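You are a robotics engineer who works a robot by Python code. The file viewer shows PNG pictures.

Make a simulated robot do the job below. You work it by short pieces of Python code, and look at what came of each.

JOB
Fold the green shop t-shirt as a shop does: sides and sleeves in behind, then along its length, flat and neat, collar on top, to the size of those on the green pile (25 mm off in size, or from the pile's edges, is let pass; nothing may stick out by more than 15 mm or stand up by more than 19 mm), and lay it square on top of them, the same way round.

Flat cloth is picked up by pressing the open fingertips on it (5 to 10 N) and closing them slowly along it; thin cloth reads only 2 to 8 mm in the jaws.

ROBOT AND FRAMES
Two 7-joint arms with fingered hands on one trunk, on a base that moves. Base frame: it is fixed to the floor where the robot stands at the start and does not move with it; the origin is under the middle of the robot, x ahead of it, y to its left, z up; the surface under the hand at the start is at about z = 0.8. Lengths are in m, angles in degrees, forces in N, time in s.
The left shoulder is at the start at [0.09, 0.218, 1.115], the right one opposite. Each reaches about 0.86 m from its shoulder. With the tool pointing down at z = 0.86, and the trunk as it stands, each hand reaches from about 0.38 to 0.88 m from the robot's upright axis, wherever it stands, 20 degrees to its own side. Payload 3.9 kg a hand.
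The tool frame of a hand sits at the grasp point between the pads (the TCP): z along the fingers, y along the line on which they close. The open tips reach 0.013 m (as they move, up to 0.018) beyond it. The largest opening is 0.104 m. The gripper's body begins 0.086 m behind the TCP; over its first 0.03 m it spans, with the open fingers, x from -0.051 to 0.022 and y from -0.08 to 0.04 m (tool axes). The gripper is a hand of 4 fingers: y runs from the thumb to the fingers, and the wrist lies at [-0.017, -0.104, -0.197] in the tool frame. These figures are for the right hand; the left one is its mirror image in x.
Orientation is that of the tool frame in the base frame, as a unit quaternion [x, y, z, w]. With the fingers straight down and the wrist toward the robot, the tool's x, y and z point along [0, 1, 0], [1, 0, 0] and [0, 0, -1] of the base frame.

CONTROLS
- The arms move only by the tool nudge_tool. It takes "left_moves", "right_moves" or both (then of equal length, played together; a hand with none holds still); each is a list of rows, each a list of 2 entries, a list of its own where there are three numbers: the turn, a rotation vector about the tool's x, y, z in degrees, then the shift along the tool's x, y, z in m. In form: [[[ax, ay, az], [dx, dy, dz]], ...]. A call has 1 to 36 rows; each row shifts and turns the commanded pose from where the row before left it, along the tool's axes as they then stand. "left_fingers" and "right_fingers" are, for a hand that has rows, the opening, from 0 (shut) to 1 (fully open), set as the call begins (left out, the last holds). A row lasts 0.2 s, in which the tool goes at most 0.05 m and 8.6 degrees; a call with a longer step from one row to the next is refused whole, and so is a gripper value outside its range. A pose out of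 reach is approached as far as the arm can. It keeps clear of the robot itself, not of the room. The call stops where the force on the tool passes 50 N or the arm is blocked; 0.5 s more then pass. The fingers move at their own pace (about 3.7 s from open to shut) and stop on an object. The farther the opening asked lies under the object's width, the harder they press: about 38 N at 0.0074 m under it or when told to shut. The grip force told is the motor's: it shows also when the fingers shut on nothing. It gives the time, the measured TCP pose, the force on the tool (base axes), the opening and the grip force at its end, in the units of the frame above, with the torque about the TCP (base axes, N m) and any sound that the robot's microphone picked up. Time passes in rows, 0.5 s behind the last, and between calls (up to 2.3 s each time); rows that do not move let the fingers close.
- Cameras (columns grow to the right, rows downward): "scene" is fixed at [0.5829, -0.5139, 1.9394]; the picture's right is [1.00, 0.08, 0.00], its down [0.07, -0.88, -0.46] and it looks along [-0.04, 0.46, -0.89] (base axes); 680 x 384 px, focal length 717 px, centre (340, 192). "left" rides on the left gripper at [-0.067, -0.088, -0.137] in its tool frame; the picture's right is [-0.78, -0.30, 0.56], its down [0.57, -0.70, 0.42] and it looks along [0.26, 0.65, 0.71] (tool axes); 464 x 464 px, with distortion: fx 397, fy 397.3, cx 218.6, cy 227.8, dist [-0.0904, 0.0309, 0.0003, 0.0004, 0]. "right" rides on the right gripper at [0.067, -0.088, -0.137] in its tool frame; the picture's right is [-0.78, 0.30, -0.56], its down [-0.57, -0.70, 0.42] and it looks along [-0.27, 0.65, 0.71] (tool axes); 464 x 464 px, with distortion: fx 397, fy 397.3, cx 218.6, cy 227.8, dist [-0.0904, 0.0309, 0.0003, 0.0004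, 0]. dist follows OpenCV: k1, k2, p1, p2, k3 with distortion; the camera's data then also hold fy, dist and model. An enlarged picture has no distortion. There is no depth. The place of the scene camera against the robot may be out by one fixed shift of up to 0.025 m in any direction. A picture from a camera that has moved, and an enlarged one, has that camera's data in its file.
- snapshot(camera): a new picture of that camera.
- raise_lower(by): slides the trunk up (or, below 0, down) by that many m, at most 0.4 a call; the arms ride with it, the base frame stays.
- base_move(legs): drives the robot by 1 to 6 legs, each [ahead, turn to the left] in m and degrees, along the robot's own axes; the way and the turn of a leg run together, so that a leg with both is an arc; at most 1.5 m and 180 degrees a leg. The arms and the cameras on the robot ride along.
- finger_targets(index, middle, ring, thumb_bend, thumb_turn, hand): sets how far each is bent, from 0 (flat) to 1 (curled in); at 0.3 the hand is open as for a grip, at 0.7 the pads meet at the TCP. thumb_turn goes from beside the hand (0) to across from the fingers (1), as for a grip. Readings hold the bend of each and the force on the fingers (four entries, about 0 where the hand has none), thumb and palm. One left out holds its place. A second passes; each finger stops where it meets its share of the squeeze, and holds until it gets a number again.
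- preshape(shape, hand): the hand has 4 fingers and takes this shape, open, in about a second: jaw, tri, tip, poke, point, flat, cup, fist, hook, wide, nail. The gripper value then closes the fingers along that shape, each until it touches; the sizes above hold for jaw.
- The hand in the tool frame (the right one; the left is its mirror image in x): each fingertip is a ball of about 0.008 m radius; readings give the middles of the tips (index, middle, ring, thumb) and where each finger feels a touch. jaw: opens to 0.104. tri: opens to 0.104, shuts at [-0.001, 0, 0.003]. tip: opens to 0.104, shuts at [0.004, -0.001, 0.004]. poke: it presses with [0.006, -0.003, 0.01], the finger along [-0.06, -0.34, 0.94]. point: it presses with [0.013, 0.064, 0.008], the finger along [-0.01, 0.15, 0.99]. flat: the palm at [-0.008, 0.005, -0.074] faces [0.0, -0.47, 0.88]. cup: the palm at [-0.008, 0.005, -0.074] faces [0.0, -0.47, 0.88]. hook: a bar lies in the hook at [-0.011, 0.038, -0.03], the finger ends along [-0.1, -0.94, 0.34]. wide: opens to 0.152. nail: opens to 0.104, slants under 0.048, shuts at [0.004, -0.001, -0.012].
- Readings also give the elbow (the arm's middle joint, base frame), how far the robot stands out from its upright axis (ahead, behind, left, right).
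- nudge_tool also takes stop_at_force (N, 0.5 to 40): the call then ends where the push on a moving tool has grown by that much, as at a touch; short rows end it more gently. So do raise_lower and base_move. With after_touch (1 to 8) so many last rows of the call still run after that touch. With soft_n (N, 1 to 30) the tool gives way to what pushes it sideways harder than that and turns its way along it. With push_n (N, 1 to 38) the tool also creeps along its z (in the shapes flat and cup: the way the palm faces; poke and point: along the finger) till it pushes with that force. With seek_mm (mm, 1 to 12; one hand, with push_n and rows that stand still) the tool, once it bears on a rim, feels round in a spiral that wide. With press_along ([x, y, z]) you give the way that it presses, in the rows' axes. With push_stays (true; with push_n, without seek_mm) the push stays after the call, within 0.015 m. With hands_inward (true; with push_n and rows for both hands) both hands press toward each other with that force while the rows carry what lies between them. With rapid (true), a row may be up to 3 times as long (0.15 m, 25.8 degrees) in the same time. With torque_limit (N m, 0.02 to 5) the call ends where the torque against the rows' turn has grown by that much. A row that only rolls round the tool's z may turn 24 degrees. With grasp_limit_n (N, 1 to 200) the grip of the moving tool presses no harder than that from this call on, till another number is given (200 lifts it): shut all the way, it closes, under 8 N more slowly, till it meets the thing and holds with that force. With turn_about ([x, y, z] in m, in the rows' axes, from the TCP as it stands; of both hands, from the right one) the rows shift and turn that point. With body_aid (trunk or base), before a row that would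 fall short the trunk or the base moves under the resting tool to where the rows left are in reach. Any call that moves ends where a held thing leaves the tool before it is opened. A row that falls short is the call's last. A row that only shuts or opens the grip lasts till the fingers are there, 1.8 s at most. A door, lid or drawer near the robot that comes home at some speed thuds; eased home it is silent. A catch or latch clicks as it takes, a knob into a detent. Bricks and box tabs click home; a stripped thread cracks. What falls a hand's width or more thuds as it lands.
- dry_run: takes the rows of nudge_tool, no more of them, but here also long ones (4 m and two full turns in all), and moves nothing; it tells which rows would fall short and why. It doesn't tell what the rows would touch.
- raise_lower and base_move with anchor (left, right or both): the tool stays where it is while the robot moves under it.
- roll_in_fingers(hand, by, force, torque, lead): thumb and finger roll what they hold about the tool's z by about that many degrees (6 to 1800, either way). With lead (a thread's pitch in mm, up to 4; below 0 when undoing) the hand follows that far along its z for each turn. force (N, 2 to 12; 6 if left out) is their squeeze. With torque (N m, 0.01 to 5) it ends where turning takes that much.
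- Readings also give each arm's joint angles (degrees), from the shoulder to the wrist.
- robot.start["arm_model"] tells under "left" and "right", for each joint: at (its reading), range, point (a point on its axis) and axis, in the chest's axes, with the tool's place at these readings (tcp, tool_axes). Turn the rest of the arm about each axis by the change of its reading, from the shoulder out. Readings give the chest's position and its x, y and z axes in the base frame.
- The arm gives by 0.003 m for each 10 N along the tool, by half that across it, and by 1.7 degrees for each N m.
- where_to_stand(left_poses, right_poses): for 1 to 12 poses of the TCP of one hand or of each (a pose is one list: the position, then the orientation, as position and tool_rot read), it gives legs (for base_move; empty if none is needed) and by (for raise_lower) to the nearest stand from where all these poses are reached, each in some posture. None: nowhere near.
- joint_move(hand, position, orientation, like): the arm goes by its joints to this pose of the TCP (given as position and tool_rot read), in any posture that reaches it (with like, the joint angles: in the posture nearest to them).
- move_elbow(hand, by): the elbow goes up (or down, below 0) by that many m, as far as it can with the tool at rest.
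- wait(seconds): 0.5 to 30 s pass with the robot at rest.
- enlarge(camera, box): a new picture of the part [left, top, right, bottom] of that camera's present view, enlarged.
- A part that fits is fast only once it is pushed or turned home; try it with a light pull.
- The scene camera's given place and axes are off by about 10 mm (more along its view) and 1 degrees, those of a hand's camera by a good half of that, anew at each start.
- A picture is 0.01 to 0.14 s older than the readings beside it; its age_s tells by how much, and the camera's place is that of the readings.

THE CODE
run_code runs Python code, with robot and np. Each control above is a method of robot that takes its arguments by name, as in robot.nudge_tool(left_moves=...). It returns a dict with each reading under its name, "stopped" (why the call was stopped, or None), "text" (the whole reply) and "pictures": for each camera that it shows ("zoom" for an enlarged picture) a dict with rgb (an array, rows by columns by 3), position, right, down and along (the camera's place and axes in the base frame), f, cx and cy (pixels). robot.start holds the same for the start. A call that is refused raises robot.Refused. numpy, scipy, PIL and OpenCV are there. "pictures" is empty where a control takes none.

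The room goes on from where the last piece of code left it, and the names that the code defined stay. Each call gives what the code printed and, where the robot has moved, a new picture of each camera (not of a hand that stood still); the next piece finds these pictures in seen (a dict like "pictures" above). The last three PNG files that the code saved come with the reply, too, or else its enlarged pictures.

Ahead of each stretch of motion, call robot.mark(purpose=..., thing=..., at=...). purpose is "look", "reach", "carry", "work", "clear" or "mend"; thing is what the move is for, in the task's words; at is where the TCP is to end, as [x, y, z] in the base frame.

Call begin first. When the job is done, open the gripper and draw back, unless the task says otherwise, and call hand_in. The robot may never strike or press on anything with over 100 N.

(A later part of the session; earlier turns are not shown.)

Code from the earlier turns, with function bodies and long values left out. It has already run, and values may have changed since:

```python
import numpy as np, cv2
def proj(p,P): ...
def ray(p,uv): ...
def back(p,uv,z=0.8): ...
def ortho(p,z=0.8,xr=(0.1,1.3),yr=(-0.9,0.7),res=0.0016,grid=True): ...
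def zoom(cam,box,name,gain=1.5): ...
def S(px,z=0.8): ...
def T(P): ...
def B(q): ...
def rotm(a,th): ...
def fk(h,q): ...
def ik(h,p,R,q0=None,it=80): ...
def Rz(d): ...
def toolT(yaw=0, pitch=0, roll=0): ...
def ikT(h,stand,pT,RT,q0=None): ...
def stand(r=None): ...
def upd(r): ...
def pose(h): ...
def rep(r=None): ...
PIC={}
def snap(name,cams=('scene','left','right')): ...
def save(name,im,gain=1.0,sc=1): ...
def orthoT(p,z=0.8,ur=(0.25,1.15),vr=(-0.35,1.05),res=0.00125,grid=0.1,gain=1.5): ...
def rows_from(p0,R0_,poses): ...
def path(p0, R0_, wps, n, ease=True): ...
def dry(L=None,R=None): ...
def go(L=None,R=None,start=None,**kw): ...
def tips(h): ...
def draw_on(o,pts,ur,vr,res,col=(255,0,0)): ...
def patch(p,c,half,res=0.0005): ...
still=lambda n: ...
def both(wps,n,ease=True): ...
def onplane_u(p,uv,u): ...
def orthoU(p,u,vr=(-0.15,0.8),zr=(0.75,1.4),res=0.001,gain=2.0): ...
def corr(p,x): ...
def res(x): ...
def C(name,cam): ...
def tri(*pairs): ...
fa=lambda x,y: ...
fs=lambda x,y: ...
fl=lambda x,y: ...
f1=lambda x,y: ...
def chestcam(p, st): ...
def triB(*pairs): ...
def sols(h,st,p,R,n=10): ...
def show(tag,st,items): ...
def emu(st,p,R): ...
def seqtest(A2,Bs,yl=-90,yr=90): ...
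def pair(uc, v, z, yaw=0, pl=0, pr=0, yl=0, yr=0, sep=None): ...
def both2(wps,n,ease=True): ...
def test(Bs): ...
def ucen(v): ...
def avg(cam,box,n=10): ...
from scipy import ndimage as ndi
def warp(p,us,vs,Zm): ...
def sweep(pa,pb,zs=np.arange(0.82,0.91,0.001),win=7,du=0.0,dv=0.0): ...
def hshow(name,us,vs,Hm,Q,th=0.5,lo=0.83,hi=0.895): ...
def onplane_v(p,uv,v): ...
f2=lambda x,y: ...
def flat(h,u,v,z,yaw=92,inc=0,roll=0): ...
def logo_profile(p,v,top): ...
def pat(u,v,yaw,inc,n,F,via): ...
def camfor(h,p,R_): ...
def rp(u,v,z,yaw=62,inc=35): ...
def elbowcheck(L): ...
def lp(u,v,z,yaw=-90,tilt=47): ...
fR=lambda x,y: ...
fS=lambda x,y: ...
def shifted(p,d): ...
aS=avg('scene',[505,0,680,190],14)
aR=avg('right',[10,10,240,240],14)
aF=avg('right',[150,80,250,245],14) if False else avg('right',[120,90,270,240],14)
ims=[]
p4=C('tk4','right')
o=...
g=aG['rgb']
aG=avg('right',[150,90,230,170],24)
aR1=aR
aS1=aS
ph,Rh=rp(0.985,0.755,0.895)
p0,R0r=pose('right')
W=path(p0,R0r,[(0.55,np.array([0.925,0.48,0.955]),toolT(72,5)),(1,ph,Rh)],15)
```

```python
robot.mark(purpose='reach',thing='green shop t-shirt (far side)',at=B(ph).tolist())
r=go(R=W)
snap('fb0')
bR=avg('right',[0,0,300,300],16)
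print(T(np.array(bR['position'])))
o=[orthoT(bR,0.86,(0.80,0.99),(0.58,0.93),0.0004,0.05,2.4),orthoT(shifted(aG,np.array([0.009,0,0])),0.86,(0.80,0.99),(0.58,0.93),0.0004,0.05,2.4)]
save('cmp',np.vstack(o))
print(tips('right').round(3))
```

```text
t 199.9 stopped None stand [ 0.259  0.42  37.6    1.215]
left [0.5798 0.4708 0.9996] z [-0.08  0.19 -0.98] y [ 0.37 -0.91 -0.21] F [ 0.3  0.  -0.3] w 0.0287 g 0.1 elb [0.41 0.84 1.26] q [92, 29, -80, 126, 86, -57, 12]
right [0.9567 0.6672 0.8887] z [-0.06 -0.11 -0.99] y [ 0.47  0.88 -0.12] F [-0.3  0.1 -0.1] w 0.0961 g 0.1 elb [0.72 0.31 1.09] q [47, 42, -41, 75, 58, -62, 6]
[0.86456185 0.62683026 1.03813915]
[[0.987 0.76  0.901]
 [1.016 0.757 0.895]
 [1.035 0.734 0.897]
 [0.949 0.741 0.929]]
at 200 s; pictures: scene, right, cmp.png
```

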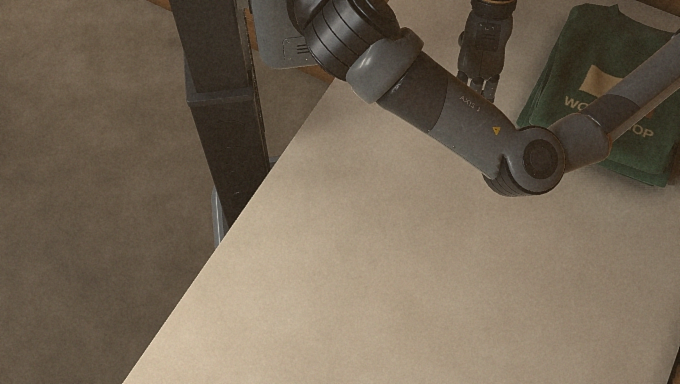

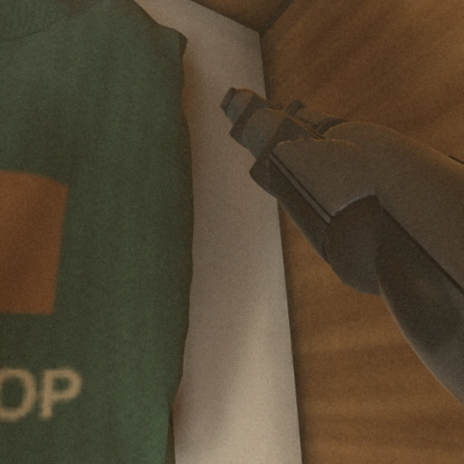

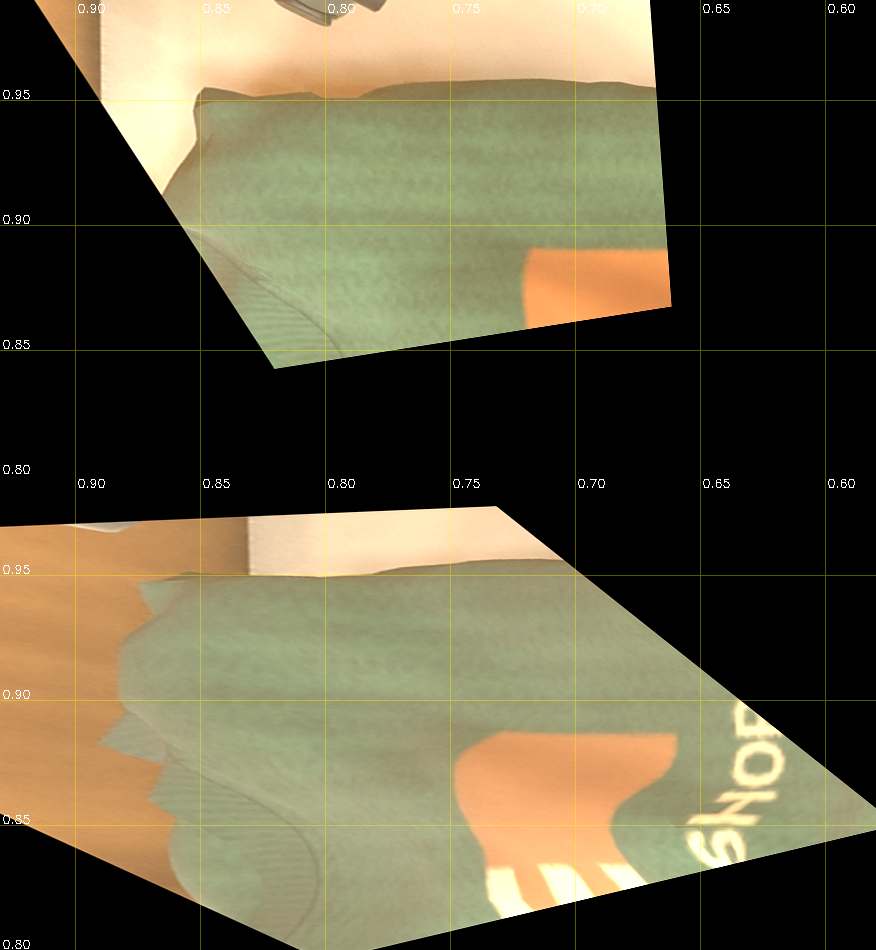

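```python
bF=avg('right',[0,0,464,464],16)
bZ=avg('right',[20,0,200,180],20)
# align on the print (known height 0.859 round the far lower corner of the logo and the P)
def align(p,ref,z,ur,vr,rng=0.015):
    us_=np.arange(ur[1],ur[0],-0.0005);vs_=np.arange(vr[1],vr[0],-0.0005)
    a,oa=warp(ref,us_,vs_,z);a=a-a.mean();best=(-2,)
    for du in np.arange(-rng,rng,0.0005):
        for dv in np.arange(-rng,rng,0.001):
            b,ob=warp(p,us_-du,vs_-dv,z);b=b-b.mean();n=(a*b).sum()/np.sqrt((a*a).sum()*(b*b).sum())
            if n>best[0]: best=(n,du,dv)
    return best
s1=align(bF,aS1,0.859,(0.878,0.91),(0.615,0.68));s2=align(aR1,aS1,0.859,(0.878,0.91),(0.615,0.68));print(s1,s2)
pb=shifted(bZ,np.array([s1[1],s1[2],0]));pa=shifted(aG,np.array([s2[1],s2[2],0]))
pbR=shifted(bR,np.array([s1[1],s1[2],0]))
best=[]
for du in [-0.003,-0.002,-0.001,0,0.001,0.002,0.003]:
    us,vs,Hm,Q=sweep(pbR,pa,np.arange(0.845,0.892,0.001),du=du)
    m=np.ix_((us>0.89)&(us<0.94),(vs>0.72)&(vs<0.84));best.append(Q[m].mean());print(du,Q[m].mean().round(3),np.median(Hm[m]))
du=[-0.003,-0.002,-0.001,0,0.001,0.002,0.003][int(np.argmax(best))]
us,vs,Hm,Q=sweep(pbR,pa,np.arange(0.845,0.892,0.001),du=du)
hshow('h',us,vs,Hm,Q,0.4)
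save('farB',orthoT(shifted(bF,np.array([s1[1],s1[2],0])),0.855,(0.88,0.99),(0.55,0.93),0.0004,0.01,2.4))
```

```text
(np.float32(0.9736747), np.float64(-0.005499999999999991), np.float64(0.0030000000000000165)) (np.float32(0.9890561), np.float64(0.00650000000000002), np.float64(1.3877787807814457e-17))
-0.003 0.544 0.877
-0.002 0.652 0.873
-0.001 0.711 0.866
0 0.722 0.863
0.001 0.669 0.857
0.002 0.593 0.852
0.003 0.512 0.847
at 200 s; pictures: h.png, farB.png
```

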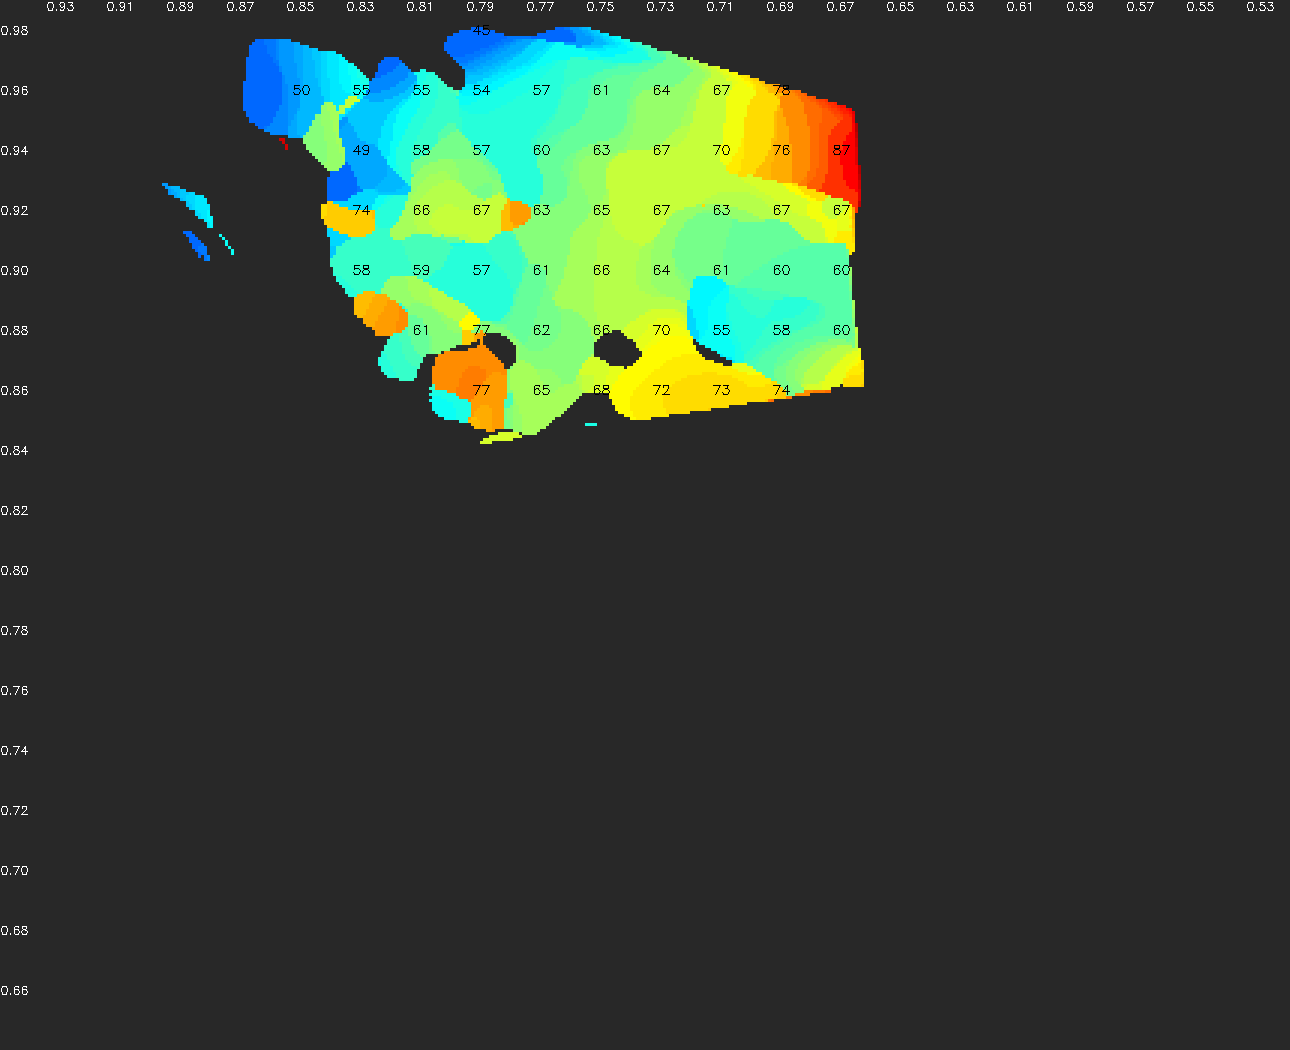

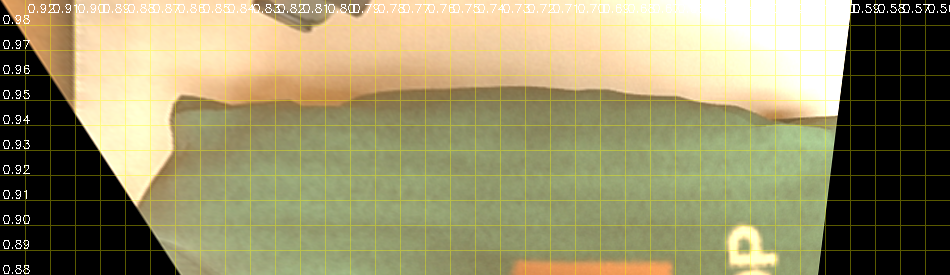

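```python
def sweep2(pa,pb,zs,du=0,win=8,ur=(0.84,0.96),vr=(0.70,0.89),res=0.0005):
    us=np.arange(ur[1],ur[0],-res);vs=np.arange(vr[1],vr[0],-res);sc_=[]
    def bp(a):
        x=ndi.gaussian_filter(a,(1.2,3))-ndi.gaussian_filter(a,(5,3))
        x=x-ndi.gaussian_filter(x,(0,12))
        return np.clip(x,-0.01,0.01)
    for z in zs:
        a,oa=warp(pa,us,vs,z);b,ob=warp(pb,us+du,vs,z);a=bp(a);b=bp(b)
        G=lambda x:ndi.gaussian_filter(x,(win*2,win*2))
        n=G(a*b)/np.sqrt(G(a*a)*G(b*b)+1e-14);sc_.append(np.where(oa&ob,n,-1))
    return us,vs,np.array(sc_)
zs=np.arange(0.848,0.892,0.0007)
S=[]
dus=np.arange(-0.002,0.0021,0.0005)
for du in dus:
    us,vs,s=sweep2(pb,pa,zs,du);S.append(s)
S=np.array(S)
for u in [0.935,0.92,0.905,0.89,0.875]:
    line=''
    for v in [0.85,0.835,0.82,0.805,0.79,0.775,0.76,0.745]:
        i=np.argmin(abs(us-u));j=np.argmin(abs(vs-v));s=S[:,:,i,j];k=np.unravel_index(s.argmax(),s.shape)
        line+=' | %.0f q%.2f d%+.1f'%((zs[k[1]]-0.8)*1000,s.max(),dus[k[0]]*1000)
    print(u,line)
```

```text
0.935  | 73 q0.21 d+2.0 | 74 q0.25 d+2.0 | 65 q0.27 d-1.5 | 80 q0.25 d-2.0 | 73 q0.31 d+0.5 | 52 q0.29 d+0.5 | 54 q0.29 d+1.0 | 68 q0.28 d+0.5
0.92  | 73 q0.27 d+0.5 | 73 q0.39 d-1.0 | 72 q0.29 d-1.5 | 51 q0.25 d+1.5 | 80 q0.31 d-1.0 | 77 q0.36 d-0.5 | 69 q0.29 d-2.0 | 49 q0.29 d-2.0
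0.905  | 50 q0.19 d-1.5 | 73 q0.29 d+0.0 | 66 q0.33 d-1.0 | 80 q0.46 d-2.0 | 77 q0.34 d-2.0 | 73 q0.34 d-1.5 | 63 q0.34 d-2.0 | 68 q0.39 d-1.0
0.89  | 52 q0.23 d+1.0 | 68 q0.31 d+0.5 | 77 q0.37 d+2.0 | 80 q0.31 d-2.0 | 79 q0.29 d-2.0 | 57 q0.27 d+0.0 | 75 q0.34 d+0.5 | 68 q0.38 d-1.5
0.875  | 48 q0.22 d+0.5 | 55 q0.21 d+1.5 | 57 q0.34 d+2.0 | 77 q0.42 d-2.0 | 78 q0.29 d-1.5 | 88 q0.25 d+0.5 | 72 q0.40 d-2.0 | 71 q0.25 d-2.0
at 200 s; pictures: none, as the robot has not moved
```

```python
bZ2=avg('right',[60,20,220,180],20)
bM=avg('right',[40,120,220,300],16)
pp_,Rp=rp(0.979,0.765,0.843)
robot.mark(purpose='reach',thing='green shop t-shirt (far side)',at=B(pp_).tolist())
r=go(R=path(*pose('right'),[(1,pp_,Rp)],4),stop_at_force=None) if False else go(R=path(*pose('right'),[(1,pp_,Rp)],4))
snap('fb1')
cR=avg('right',[0,0,260,260],20)
print(T(np.array(cR['position'])),tips('right').round(3))
d1=np.array([s1[1],s1[2],0])
pc=shifted(cR,d1)
us,vs,Hm,Q=sweep(pc,pbR,np.arange(0.845,0.892,0.001),win=6)
hshow('h',us,vs,Hm,Q,0.5)
```

```text
t 201.0 stopped None stand [ 0.259  0.42  37.6    1.215]
left [0.5798 0.4709 0.9996] z [-0.08  0.19 -0.98] y [ 0.37 -0.91 -0.21] F [ 0.3  0.1 -0.2] w 0.0287 g 0.1 elb [0.41 0.84 1.26] q [92, 29, -80, 126, 86, -57, 12]
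right [0.9484 0.6757 0.8347] z [-0.06 -0.11 -0.99] y [ 0.47  0.88 -0.12] F [-0.1 -0.2 -0.1] w 0.0961 g 0.0 elb [0.71 0.32 1.07] q [45, 38, -44, 69, 55, -57, 5]
[0.85610413 0.63550379 0.9841381 ] [[0.979 0.769 0.847]
 [1.008 0.766 0.841]
 [1.027 0.743 0.843]
 [0.941 0.749 0.875]]
at 201 s; pictures: scene, right, h.png
```

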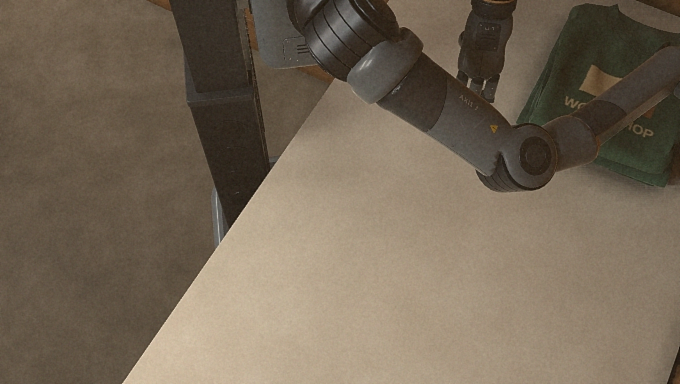

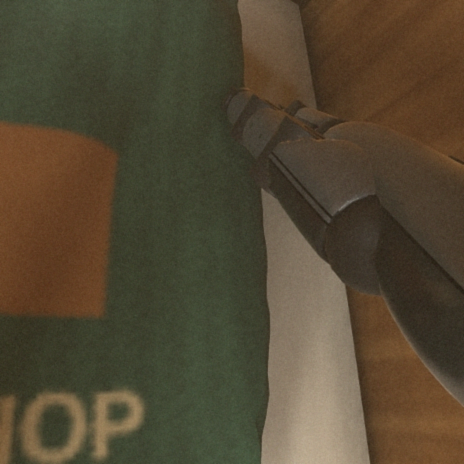

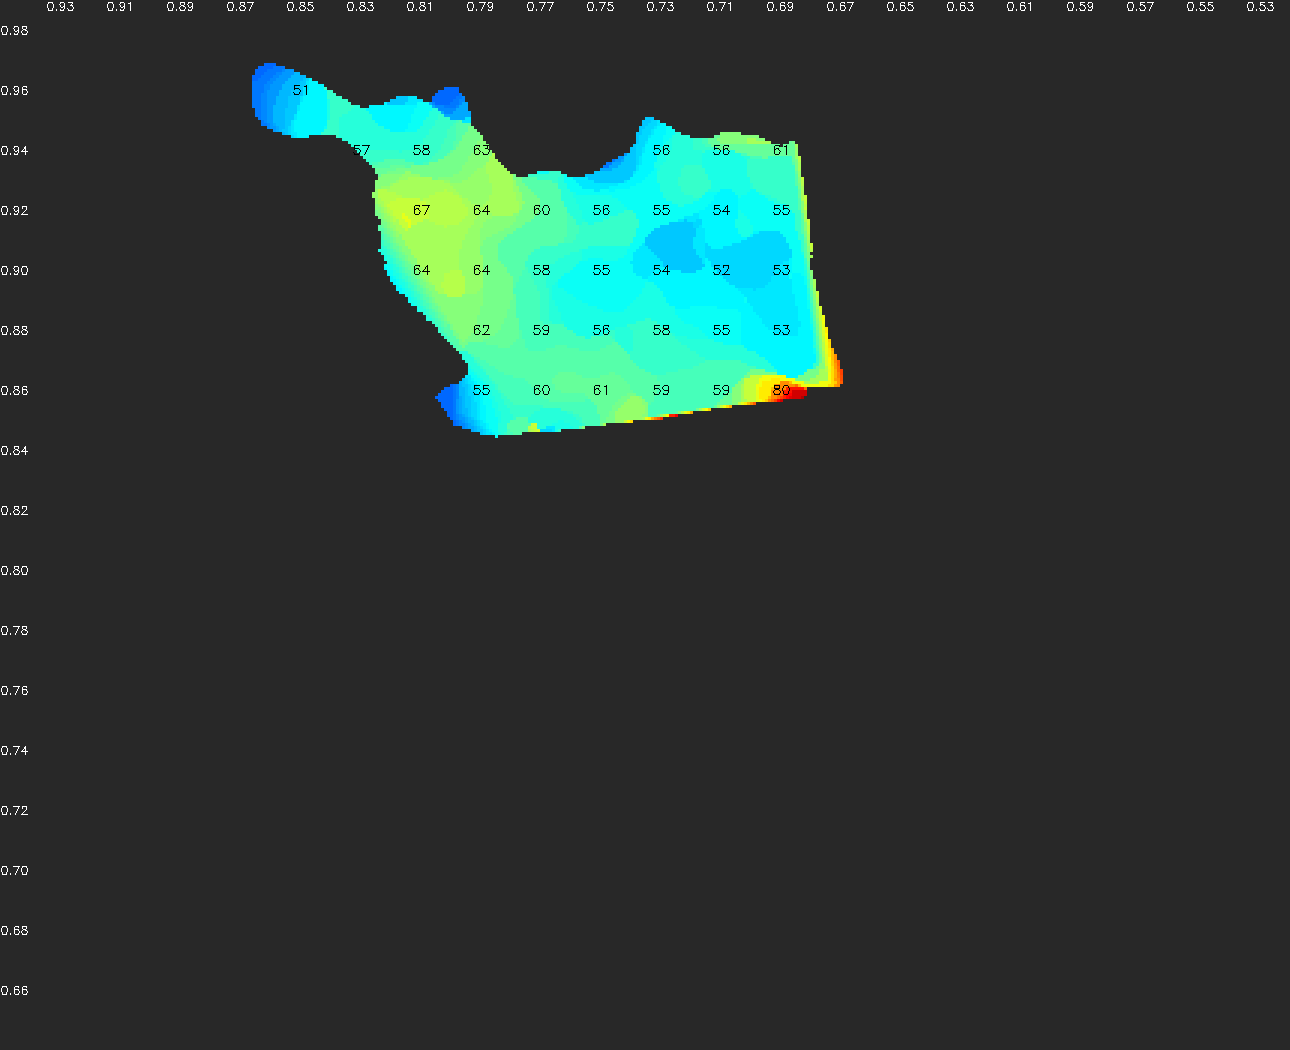

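```python
pa_,_=rp(0.948,0.765,0.846);pb_,_=rp(0.972,0.76,0.846);pc_,_=rp(0.978,0.705,0.846)
robot.mark(purpose='work',thing='green shop t-shirt (tuck the far side in)',at=B(pa_).tolist())
W1=path(*pose('right'),[(1,pa_,Rp)],6)+[(pa_,Rp)]
W2=path(pa_,Rp,[(0.5,pb_,Rp),(1,pc_,Rp)],7)
r=go(R=W1+W2)
snap('fb2')
dF=avg('right',[0,0,464,464],10)
s3=align(dF,aS1,0.859,(0.878,0.91),(0.615,0.68));print(s3)
save('farB',np.vstack([orthoT(shifted(bF,d1),0.855,(0.88,0.99),(0.55,0.93),0.0004,0.01,2.4),orthoT(shifted(dF,d1),0.855,(0.88,0.99),(0.55,0.93),0.0004,0.01,2.4)]))
```

```text
t 204.4 stopped None stand [ 0.259  0.42  37.6    1.215]
left [0.5798 0.4707 0.9996] z [-0.08  0.19 -0.98] y [ 0.37 -0.91 -0.21] F [ 0.3  0.  -0.1] w 0.0287 g 0.1 elb [0.41 0.84 1.26] q [92, 29, -80, 126, 86, -57, 12]
right [0.9485 0.6154 0.8383] z [-0.06 -0.11 -0.99] y [ 0.47  0.88 -0.12] F [ 0.1  0.  -0.1] w 0.0961 g 0.1 elb [0.71 0.26 1.07] q [37, 47, -39, 81, 56, -58, 5]
(np.float32(0.9727975), np.float64(-0.0034999999999999892), np.float64(0.006000000000000019))
at 204 s; pictures: scene, right, farB.png
```

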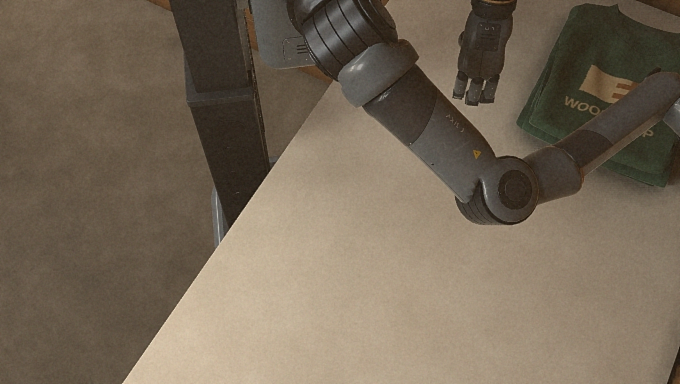

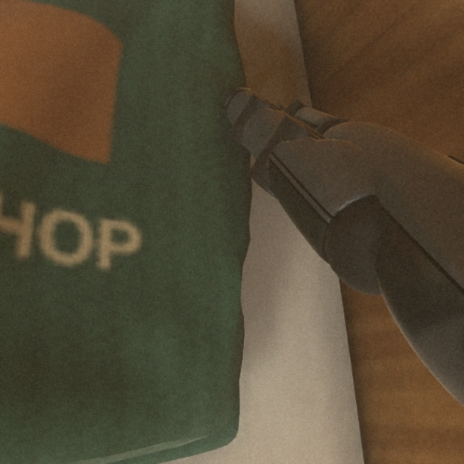

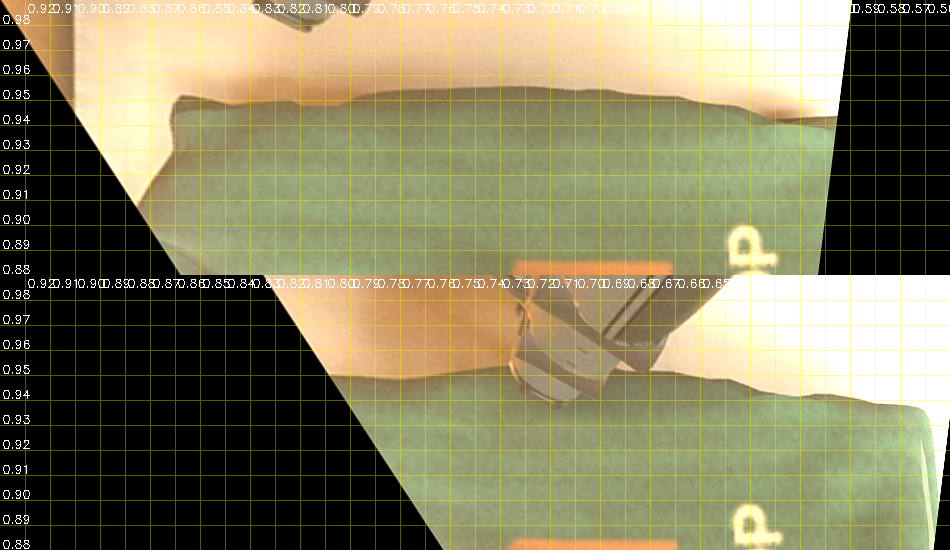

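```python
pa_,_=rp(0.946,0.712,0.846);pb_,_=rp(0.972,0.712,0.853);pc_,_=rp(0.985,0.715,0.915)
robot.mark(purpose='work',thing='green shop t-shirt (tuck the far side in)',at=B(pa_).tolist())
W1=path(*pose('right'),[(1,pa_,Rp)],6)+[(pa_,Rp)]
r=go(R=W1)
robot.mark(purpose='clear',thing='green shop t-shirt',at=B(pc_).tolist())
W2=path(*pose('right'),[(0.45,pb_,Rp),(1,pc_,Rp)],7)
r=go(R=W2)
snap('fb3')
eF=avg('right',[0,0,464,464],10)
s4=align(eF,aS1,0.859,(0.878,0.91),(0.615,0.68));print(s4)
save('farB',np.vstack([orthoT(shifted(bF,d1),0.855,(0.88,0.99),(0.55,0.93),0.0004,0.01,2.4),orthoT(shifted(eF,np.array([s4[1],s4[2],0])),0.855,(0.88,0.99),(0.55,0.93),0.0004,0.01,2.4)]))
```

```text
t 205.8 stopped None stand [ 0.259  0.42  37.6    1.215]
left [0.5797 0.4707 0.9996] z [-0.08  0.19 -0.98] y [ 0.37 -0.91 -0.21] F [ 0.4  0.1 -0.1] w 0.0287 g 0.0 elb [0.41 0.84 1.26] q [92, 29, -80, 126, 86, -57, 12]
right [0.9161 0.6245 0.8389] z [-0.06 -0.11 -0.99] y [ 0.47  0.88 -0.12] F [-0.1 -0.5  0.2] w 0.0961 g 0.0 elb [0.7  0.25 1.06] q [35, 47, -40, 88, 52, -59, 10]
t 207.9 stopped None stand [ 0.259  0.42  37.6    1.214]
left [0.5797 0.4707 0.9997] z [-0.08  0.19 -0.98] y [ 0.37 -0.91 -0.21] F [ 0.5  0.1 -0.3] w 0.0287 g 0.0 elb [0.41 0.84 1.26] q [92, 29, -80, 126, 86, -57, 12]
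right [0.955  0.6257 0.9059] z [-0.06 -0.1  -0.99] y [ 0.47  0.88 -0.12] F [-0.1 -0.4 -0.2] w 0.0961 g 0.1 elb [0.72 0.26 1.1 ] q [42, 50, -38, 84, 60, -64, 6]
(np.float32(0.9805645), np.float64(-0.0049999999999999906), np.float64(0.004000000000000017))
at 208 s; pictures: scene, right, farB.png
```

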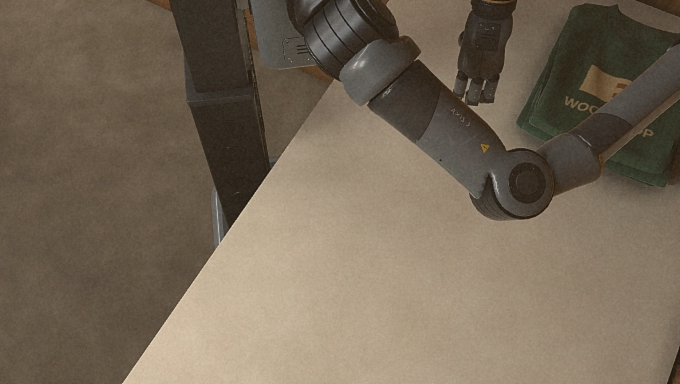

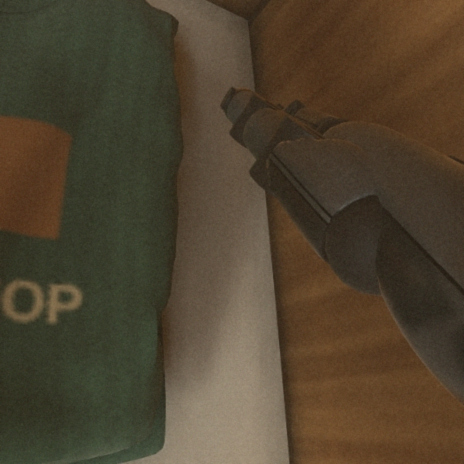

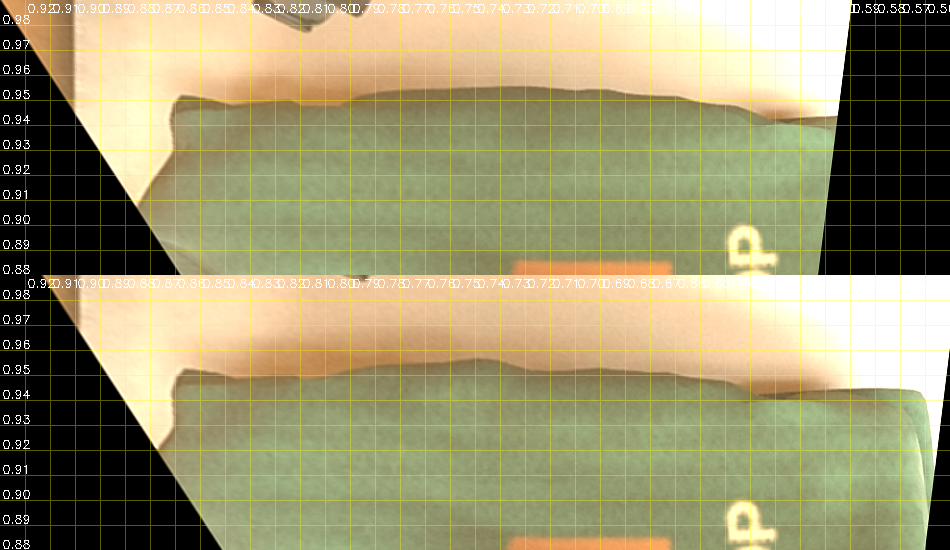

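```python
def sil(p,z,vs_,u0=0.925,u1=0.99):
    us_=np.arange(u0,u1,0.0002)
    X_,Y_=np.meshgrid(us_,vs_,indexing='ij')
    uv=np.nan_to_num(proj(p,B(np.stack([X_,Y_,np.full_like(X_,z)],-1))),nan=-1e4).astype(np.float32)
    im=cv2.remap(p['rgb'].astype(np.float32),uv[...,0],uv[...,1],cv2.INTER_LINEAR)
    g=ndi.gaussian_filter(np.log(im[...,0]+3),(2,1));d=np.diff(g,axis=0)
    H_,W_=p['rgb'].shape[:2];ok=((uv[...,0]>1)&(uv[...,0]<W_-2)&(uv[...,1]>1)&(uv[...,1]<H_-2))
    ok=ndi.binary_erosion(ok,np.ones((15,1)))
    d[~ok[1:]]=0
    out=us_[d.argmax(0)];out[d.max(0)<0.02]=np.nan
    return out
views={}
for k in ['m2','tk2','tk4','fb1']:
    p=C(k,'right');p['rgb']=p['rgb'].astype(np.float32)
    try:
        s=align(p,aS1,0.859,(0.878,0.91),(0.615,0.68),0.018)
    except Exception as e: print(k,e);continue
    print(k,np.round(s,4));views[k]=shifted(p,np.array([s[1],s[2],0]))
views['aR']=shifted(aR1,np.array([s2[1],s2[2],0]));views['bF']=shifted(bF,d1)
views['dF']=shifted(dF,np.array([s3[1],s3[2],0]));views['eF']=shifted(eF,np.array([s4[1],s4[2],0]))
vs_=np.arange(0.60,0.88,0.001)
print('v     ',np.round(vs_[::15],3))
for k,p in views.items():
    c=T(np.array(p['position']));o=sil(p,0.855,vs_)
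    print(k.ljust(4),'su %.2f sv %.2f'%((0.955-c[0])/(c[2]-0.855),(0.75-c[1])/(c[2]-0.855)),' '.join('%3.0f'%((x-0.9)*1000) for x in o[::15]))
```

```text
m2 [9.664e-01 5.000e-04 1.000e-03]
tk2 [ 0.0288 -0.0065 -0.011 ]
tk4 [ 0.957  -0.0055  0.003 ]
fb1 [ 0.9475 -0.0045  0.003 ]
v      [0.6   0.615 0.63  0.645 0.66  0.675 0.69  0.705 0.72  0.735 0.75  0.765
 0.78  0.795 0.81  0.825 0.84  0.855 0.87 ]
m2   su 0.28 sv 0.63  48  46  45 nan nan nan nan nan nan nan nan nan nan nan nan  58 nan  54 nan
tk2  su 0.53 sv 0.53 nan nan  48  51  52  54  54  55  55  55  55  54  50  50  57  55  54 nan nan
tk4  su 0.68 sv 0.79 nan  43  47  49  52  52  54  54  55  55  53  82 nan  49  49  50  49  51 nan
fb1  su 0.80 sv 0.86 nan  45  49  51  53  53  55  54  55  71 nan  39  86  51  51  52  51 nan nan
aR   su 0.64 sv 2.42  46  47  46 nan  50  53  55  56  56  56  56  54  53  50  50  50  50 nan nan
bF   su 0.52 sv 0.66  43  43  46  48  52  52  54  54  56  55  55  54  53  48  48  49  49  52 nan
dF   su 0.77 sv 1.27  44  44  46  50  52  82 nan  53 nan  55  53  51  51  52 nan nan nan nan nan
eF   su 0.48 sv 0.81  44  43 nan  48  50  52  53  52  53  56  56  55  54  51  49  49  50  52 nan
at 208 s; pictures: none, as the robot has not moved
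```

```python
pe=np.array([0.86,0.25,1.01]);Re=toolT(85,20)
W=path(*pose('right'),[(0.45,np.array([0.925,0.47,0.975]),toolT(72,5)),(1,pe,Re)],15)
robot.mark(purpose='clear',thing='green shop t-shirt',at=B(pe).tolist())
r=go(R=W,left_moves=still(len(W)),left_fingers=1)
snap('fin2')
aS=avg('scene',[505,0,680,190],16);aR=avg('right',[10,10,240,240],16)
s5=align(aR,aS,0.859,(0.878,0.91),(0.615,0.68));print(s5)
us,vs,Hm,Q=sweep(aS,aR,np.arange(0.838,0.895,0.001),du=-0.007)
hshow('h',us,vs,Hm,Q)
m=np.ix_((us>0.70)&(us<0.93),(vs>0.59)&(vs<0.84));hh=Hm[m][Q[m]>0.6];print('median',np.median(hh),'p98',np.percentile(hh,98))
save('all',np.vstack([orthoT(aS,0.857,(0.63,1.0),(0.50,0.95),0.0006,0.05,2.2),orthoT(shifted(aR,np.array([s5[1],s5[2],0])),0.857,(0.63,1.0),(0.50,0.95),0.0006,0.05,2.2)]))
save('aR',aR['rgb'],2.0,2)
```

```text
t 211.5 stopped None stand [ 0.259  0.42  37.6    1.215]
left [0.5798 0.4706 0.9996] z [-0.08  0.19 -0.98] y [ 0.37 -0.91 -0.21] F [ 0.6  0.1 -0.1] w 0.1027 g 0.1 elb [0.41 0.84 1.26] q [92, 29, -80, 126, 86, -57, 12]
right [0.8608 0.2496 1.0118] z [ 0.03  0.34 -0.94] y [0.08 0.94 0.34] F [ 0.1  0.3 -0.2] w 0.0961 g 0.0 elb [0.52 0.03 1.1 ] q [-32, 58, 48, 106, 118, -81, -60]
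(np.float32(0.98198426), np.float64(0.00650000000000002), np.float64(1.3877787807814457e-17))
median 0.861 p98 0.881
at 211 s; pictures: scene, right, left, h.png, all.png, aR.png
```

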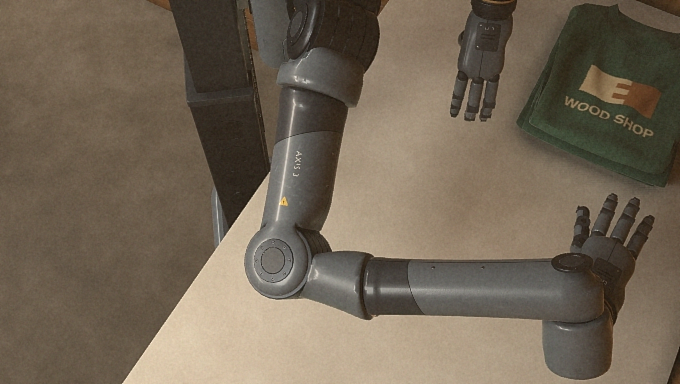

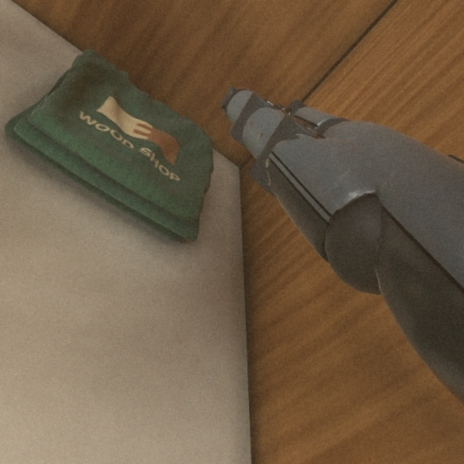

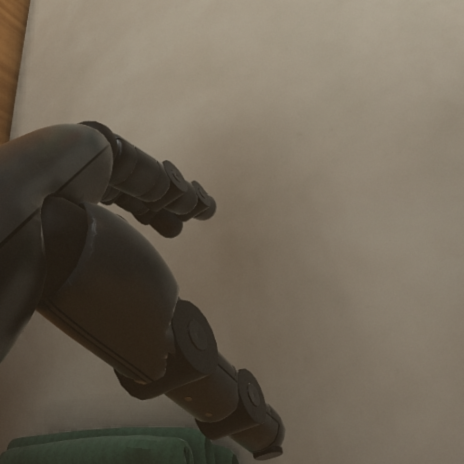

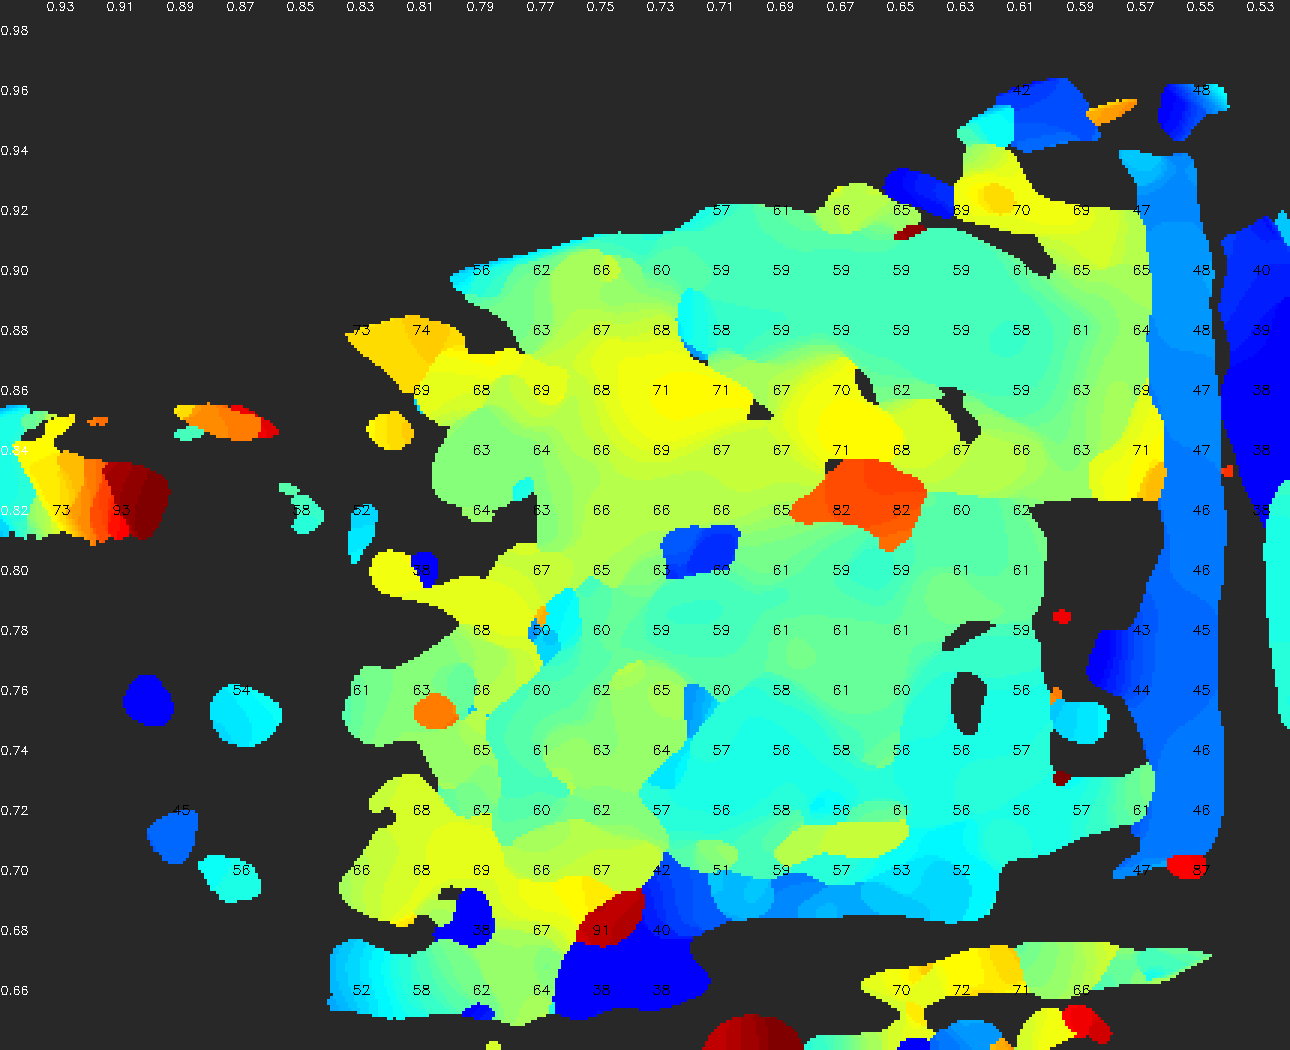

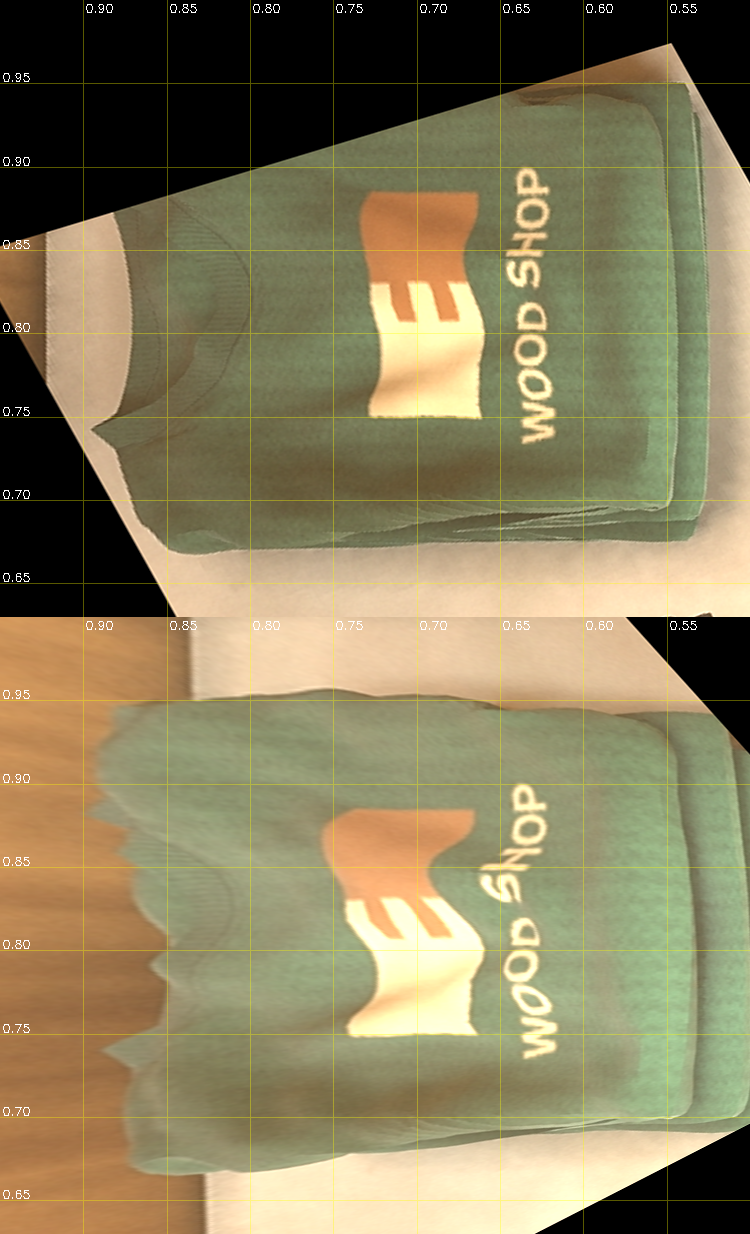

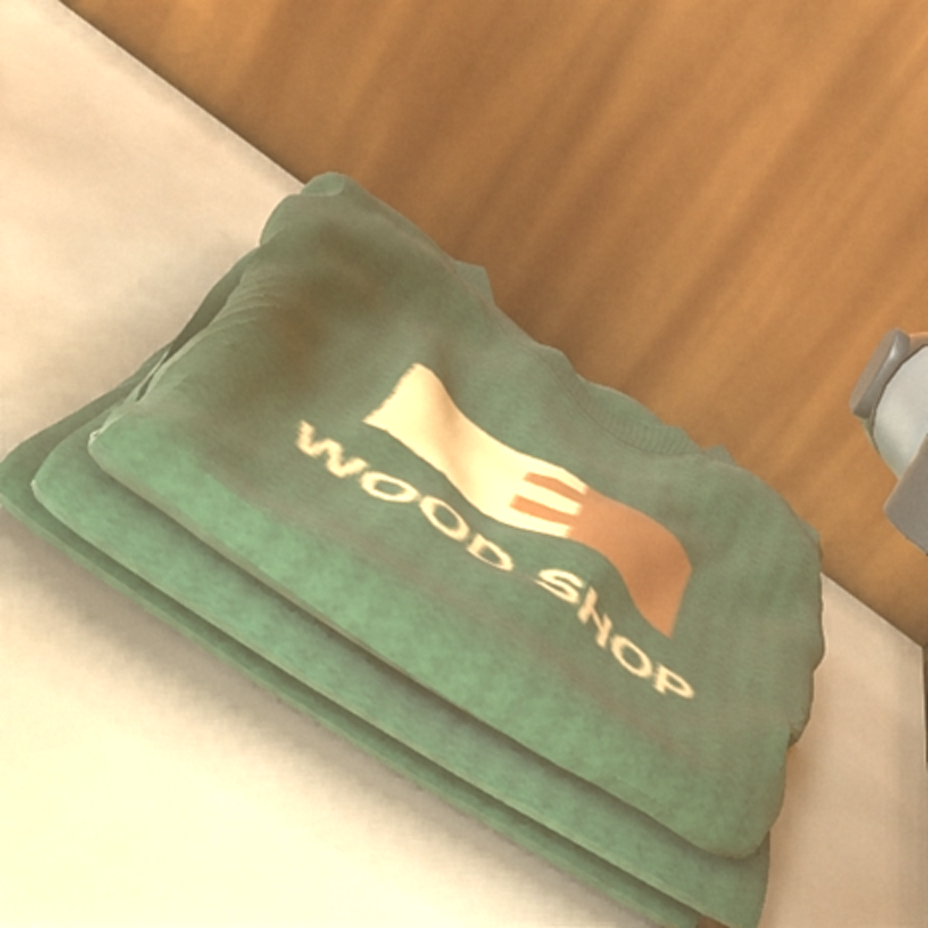

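Request:
hand_in()

```text
Handed in.
```

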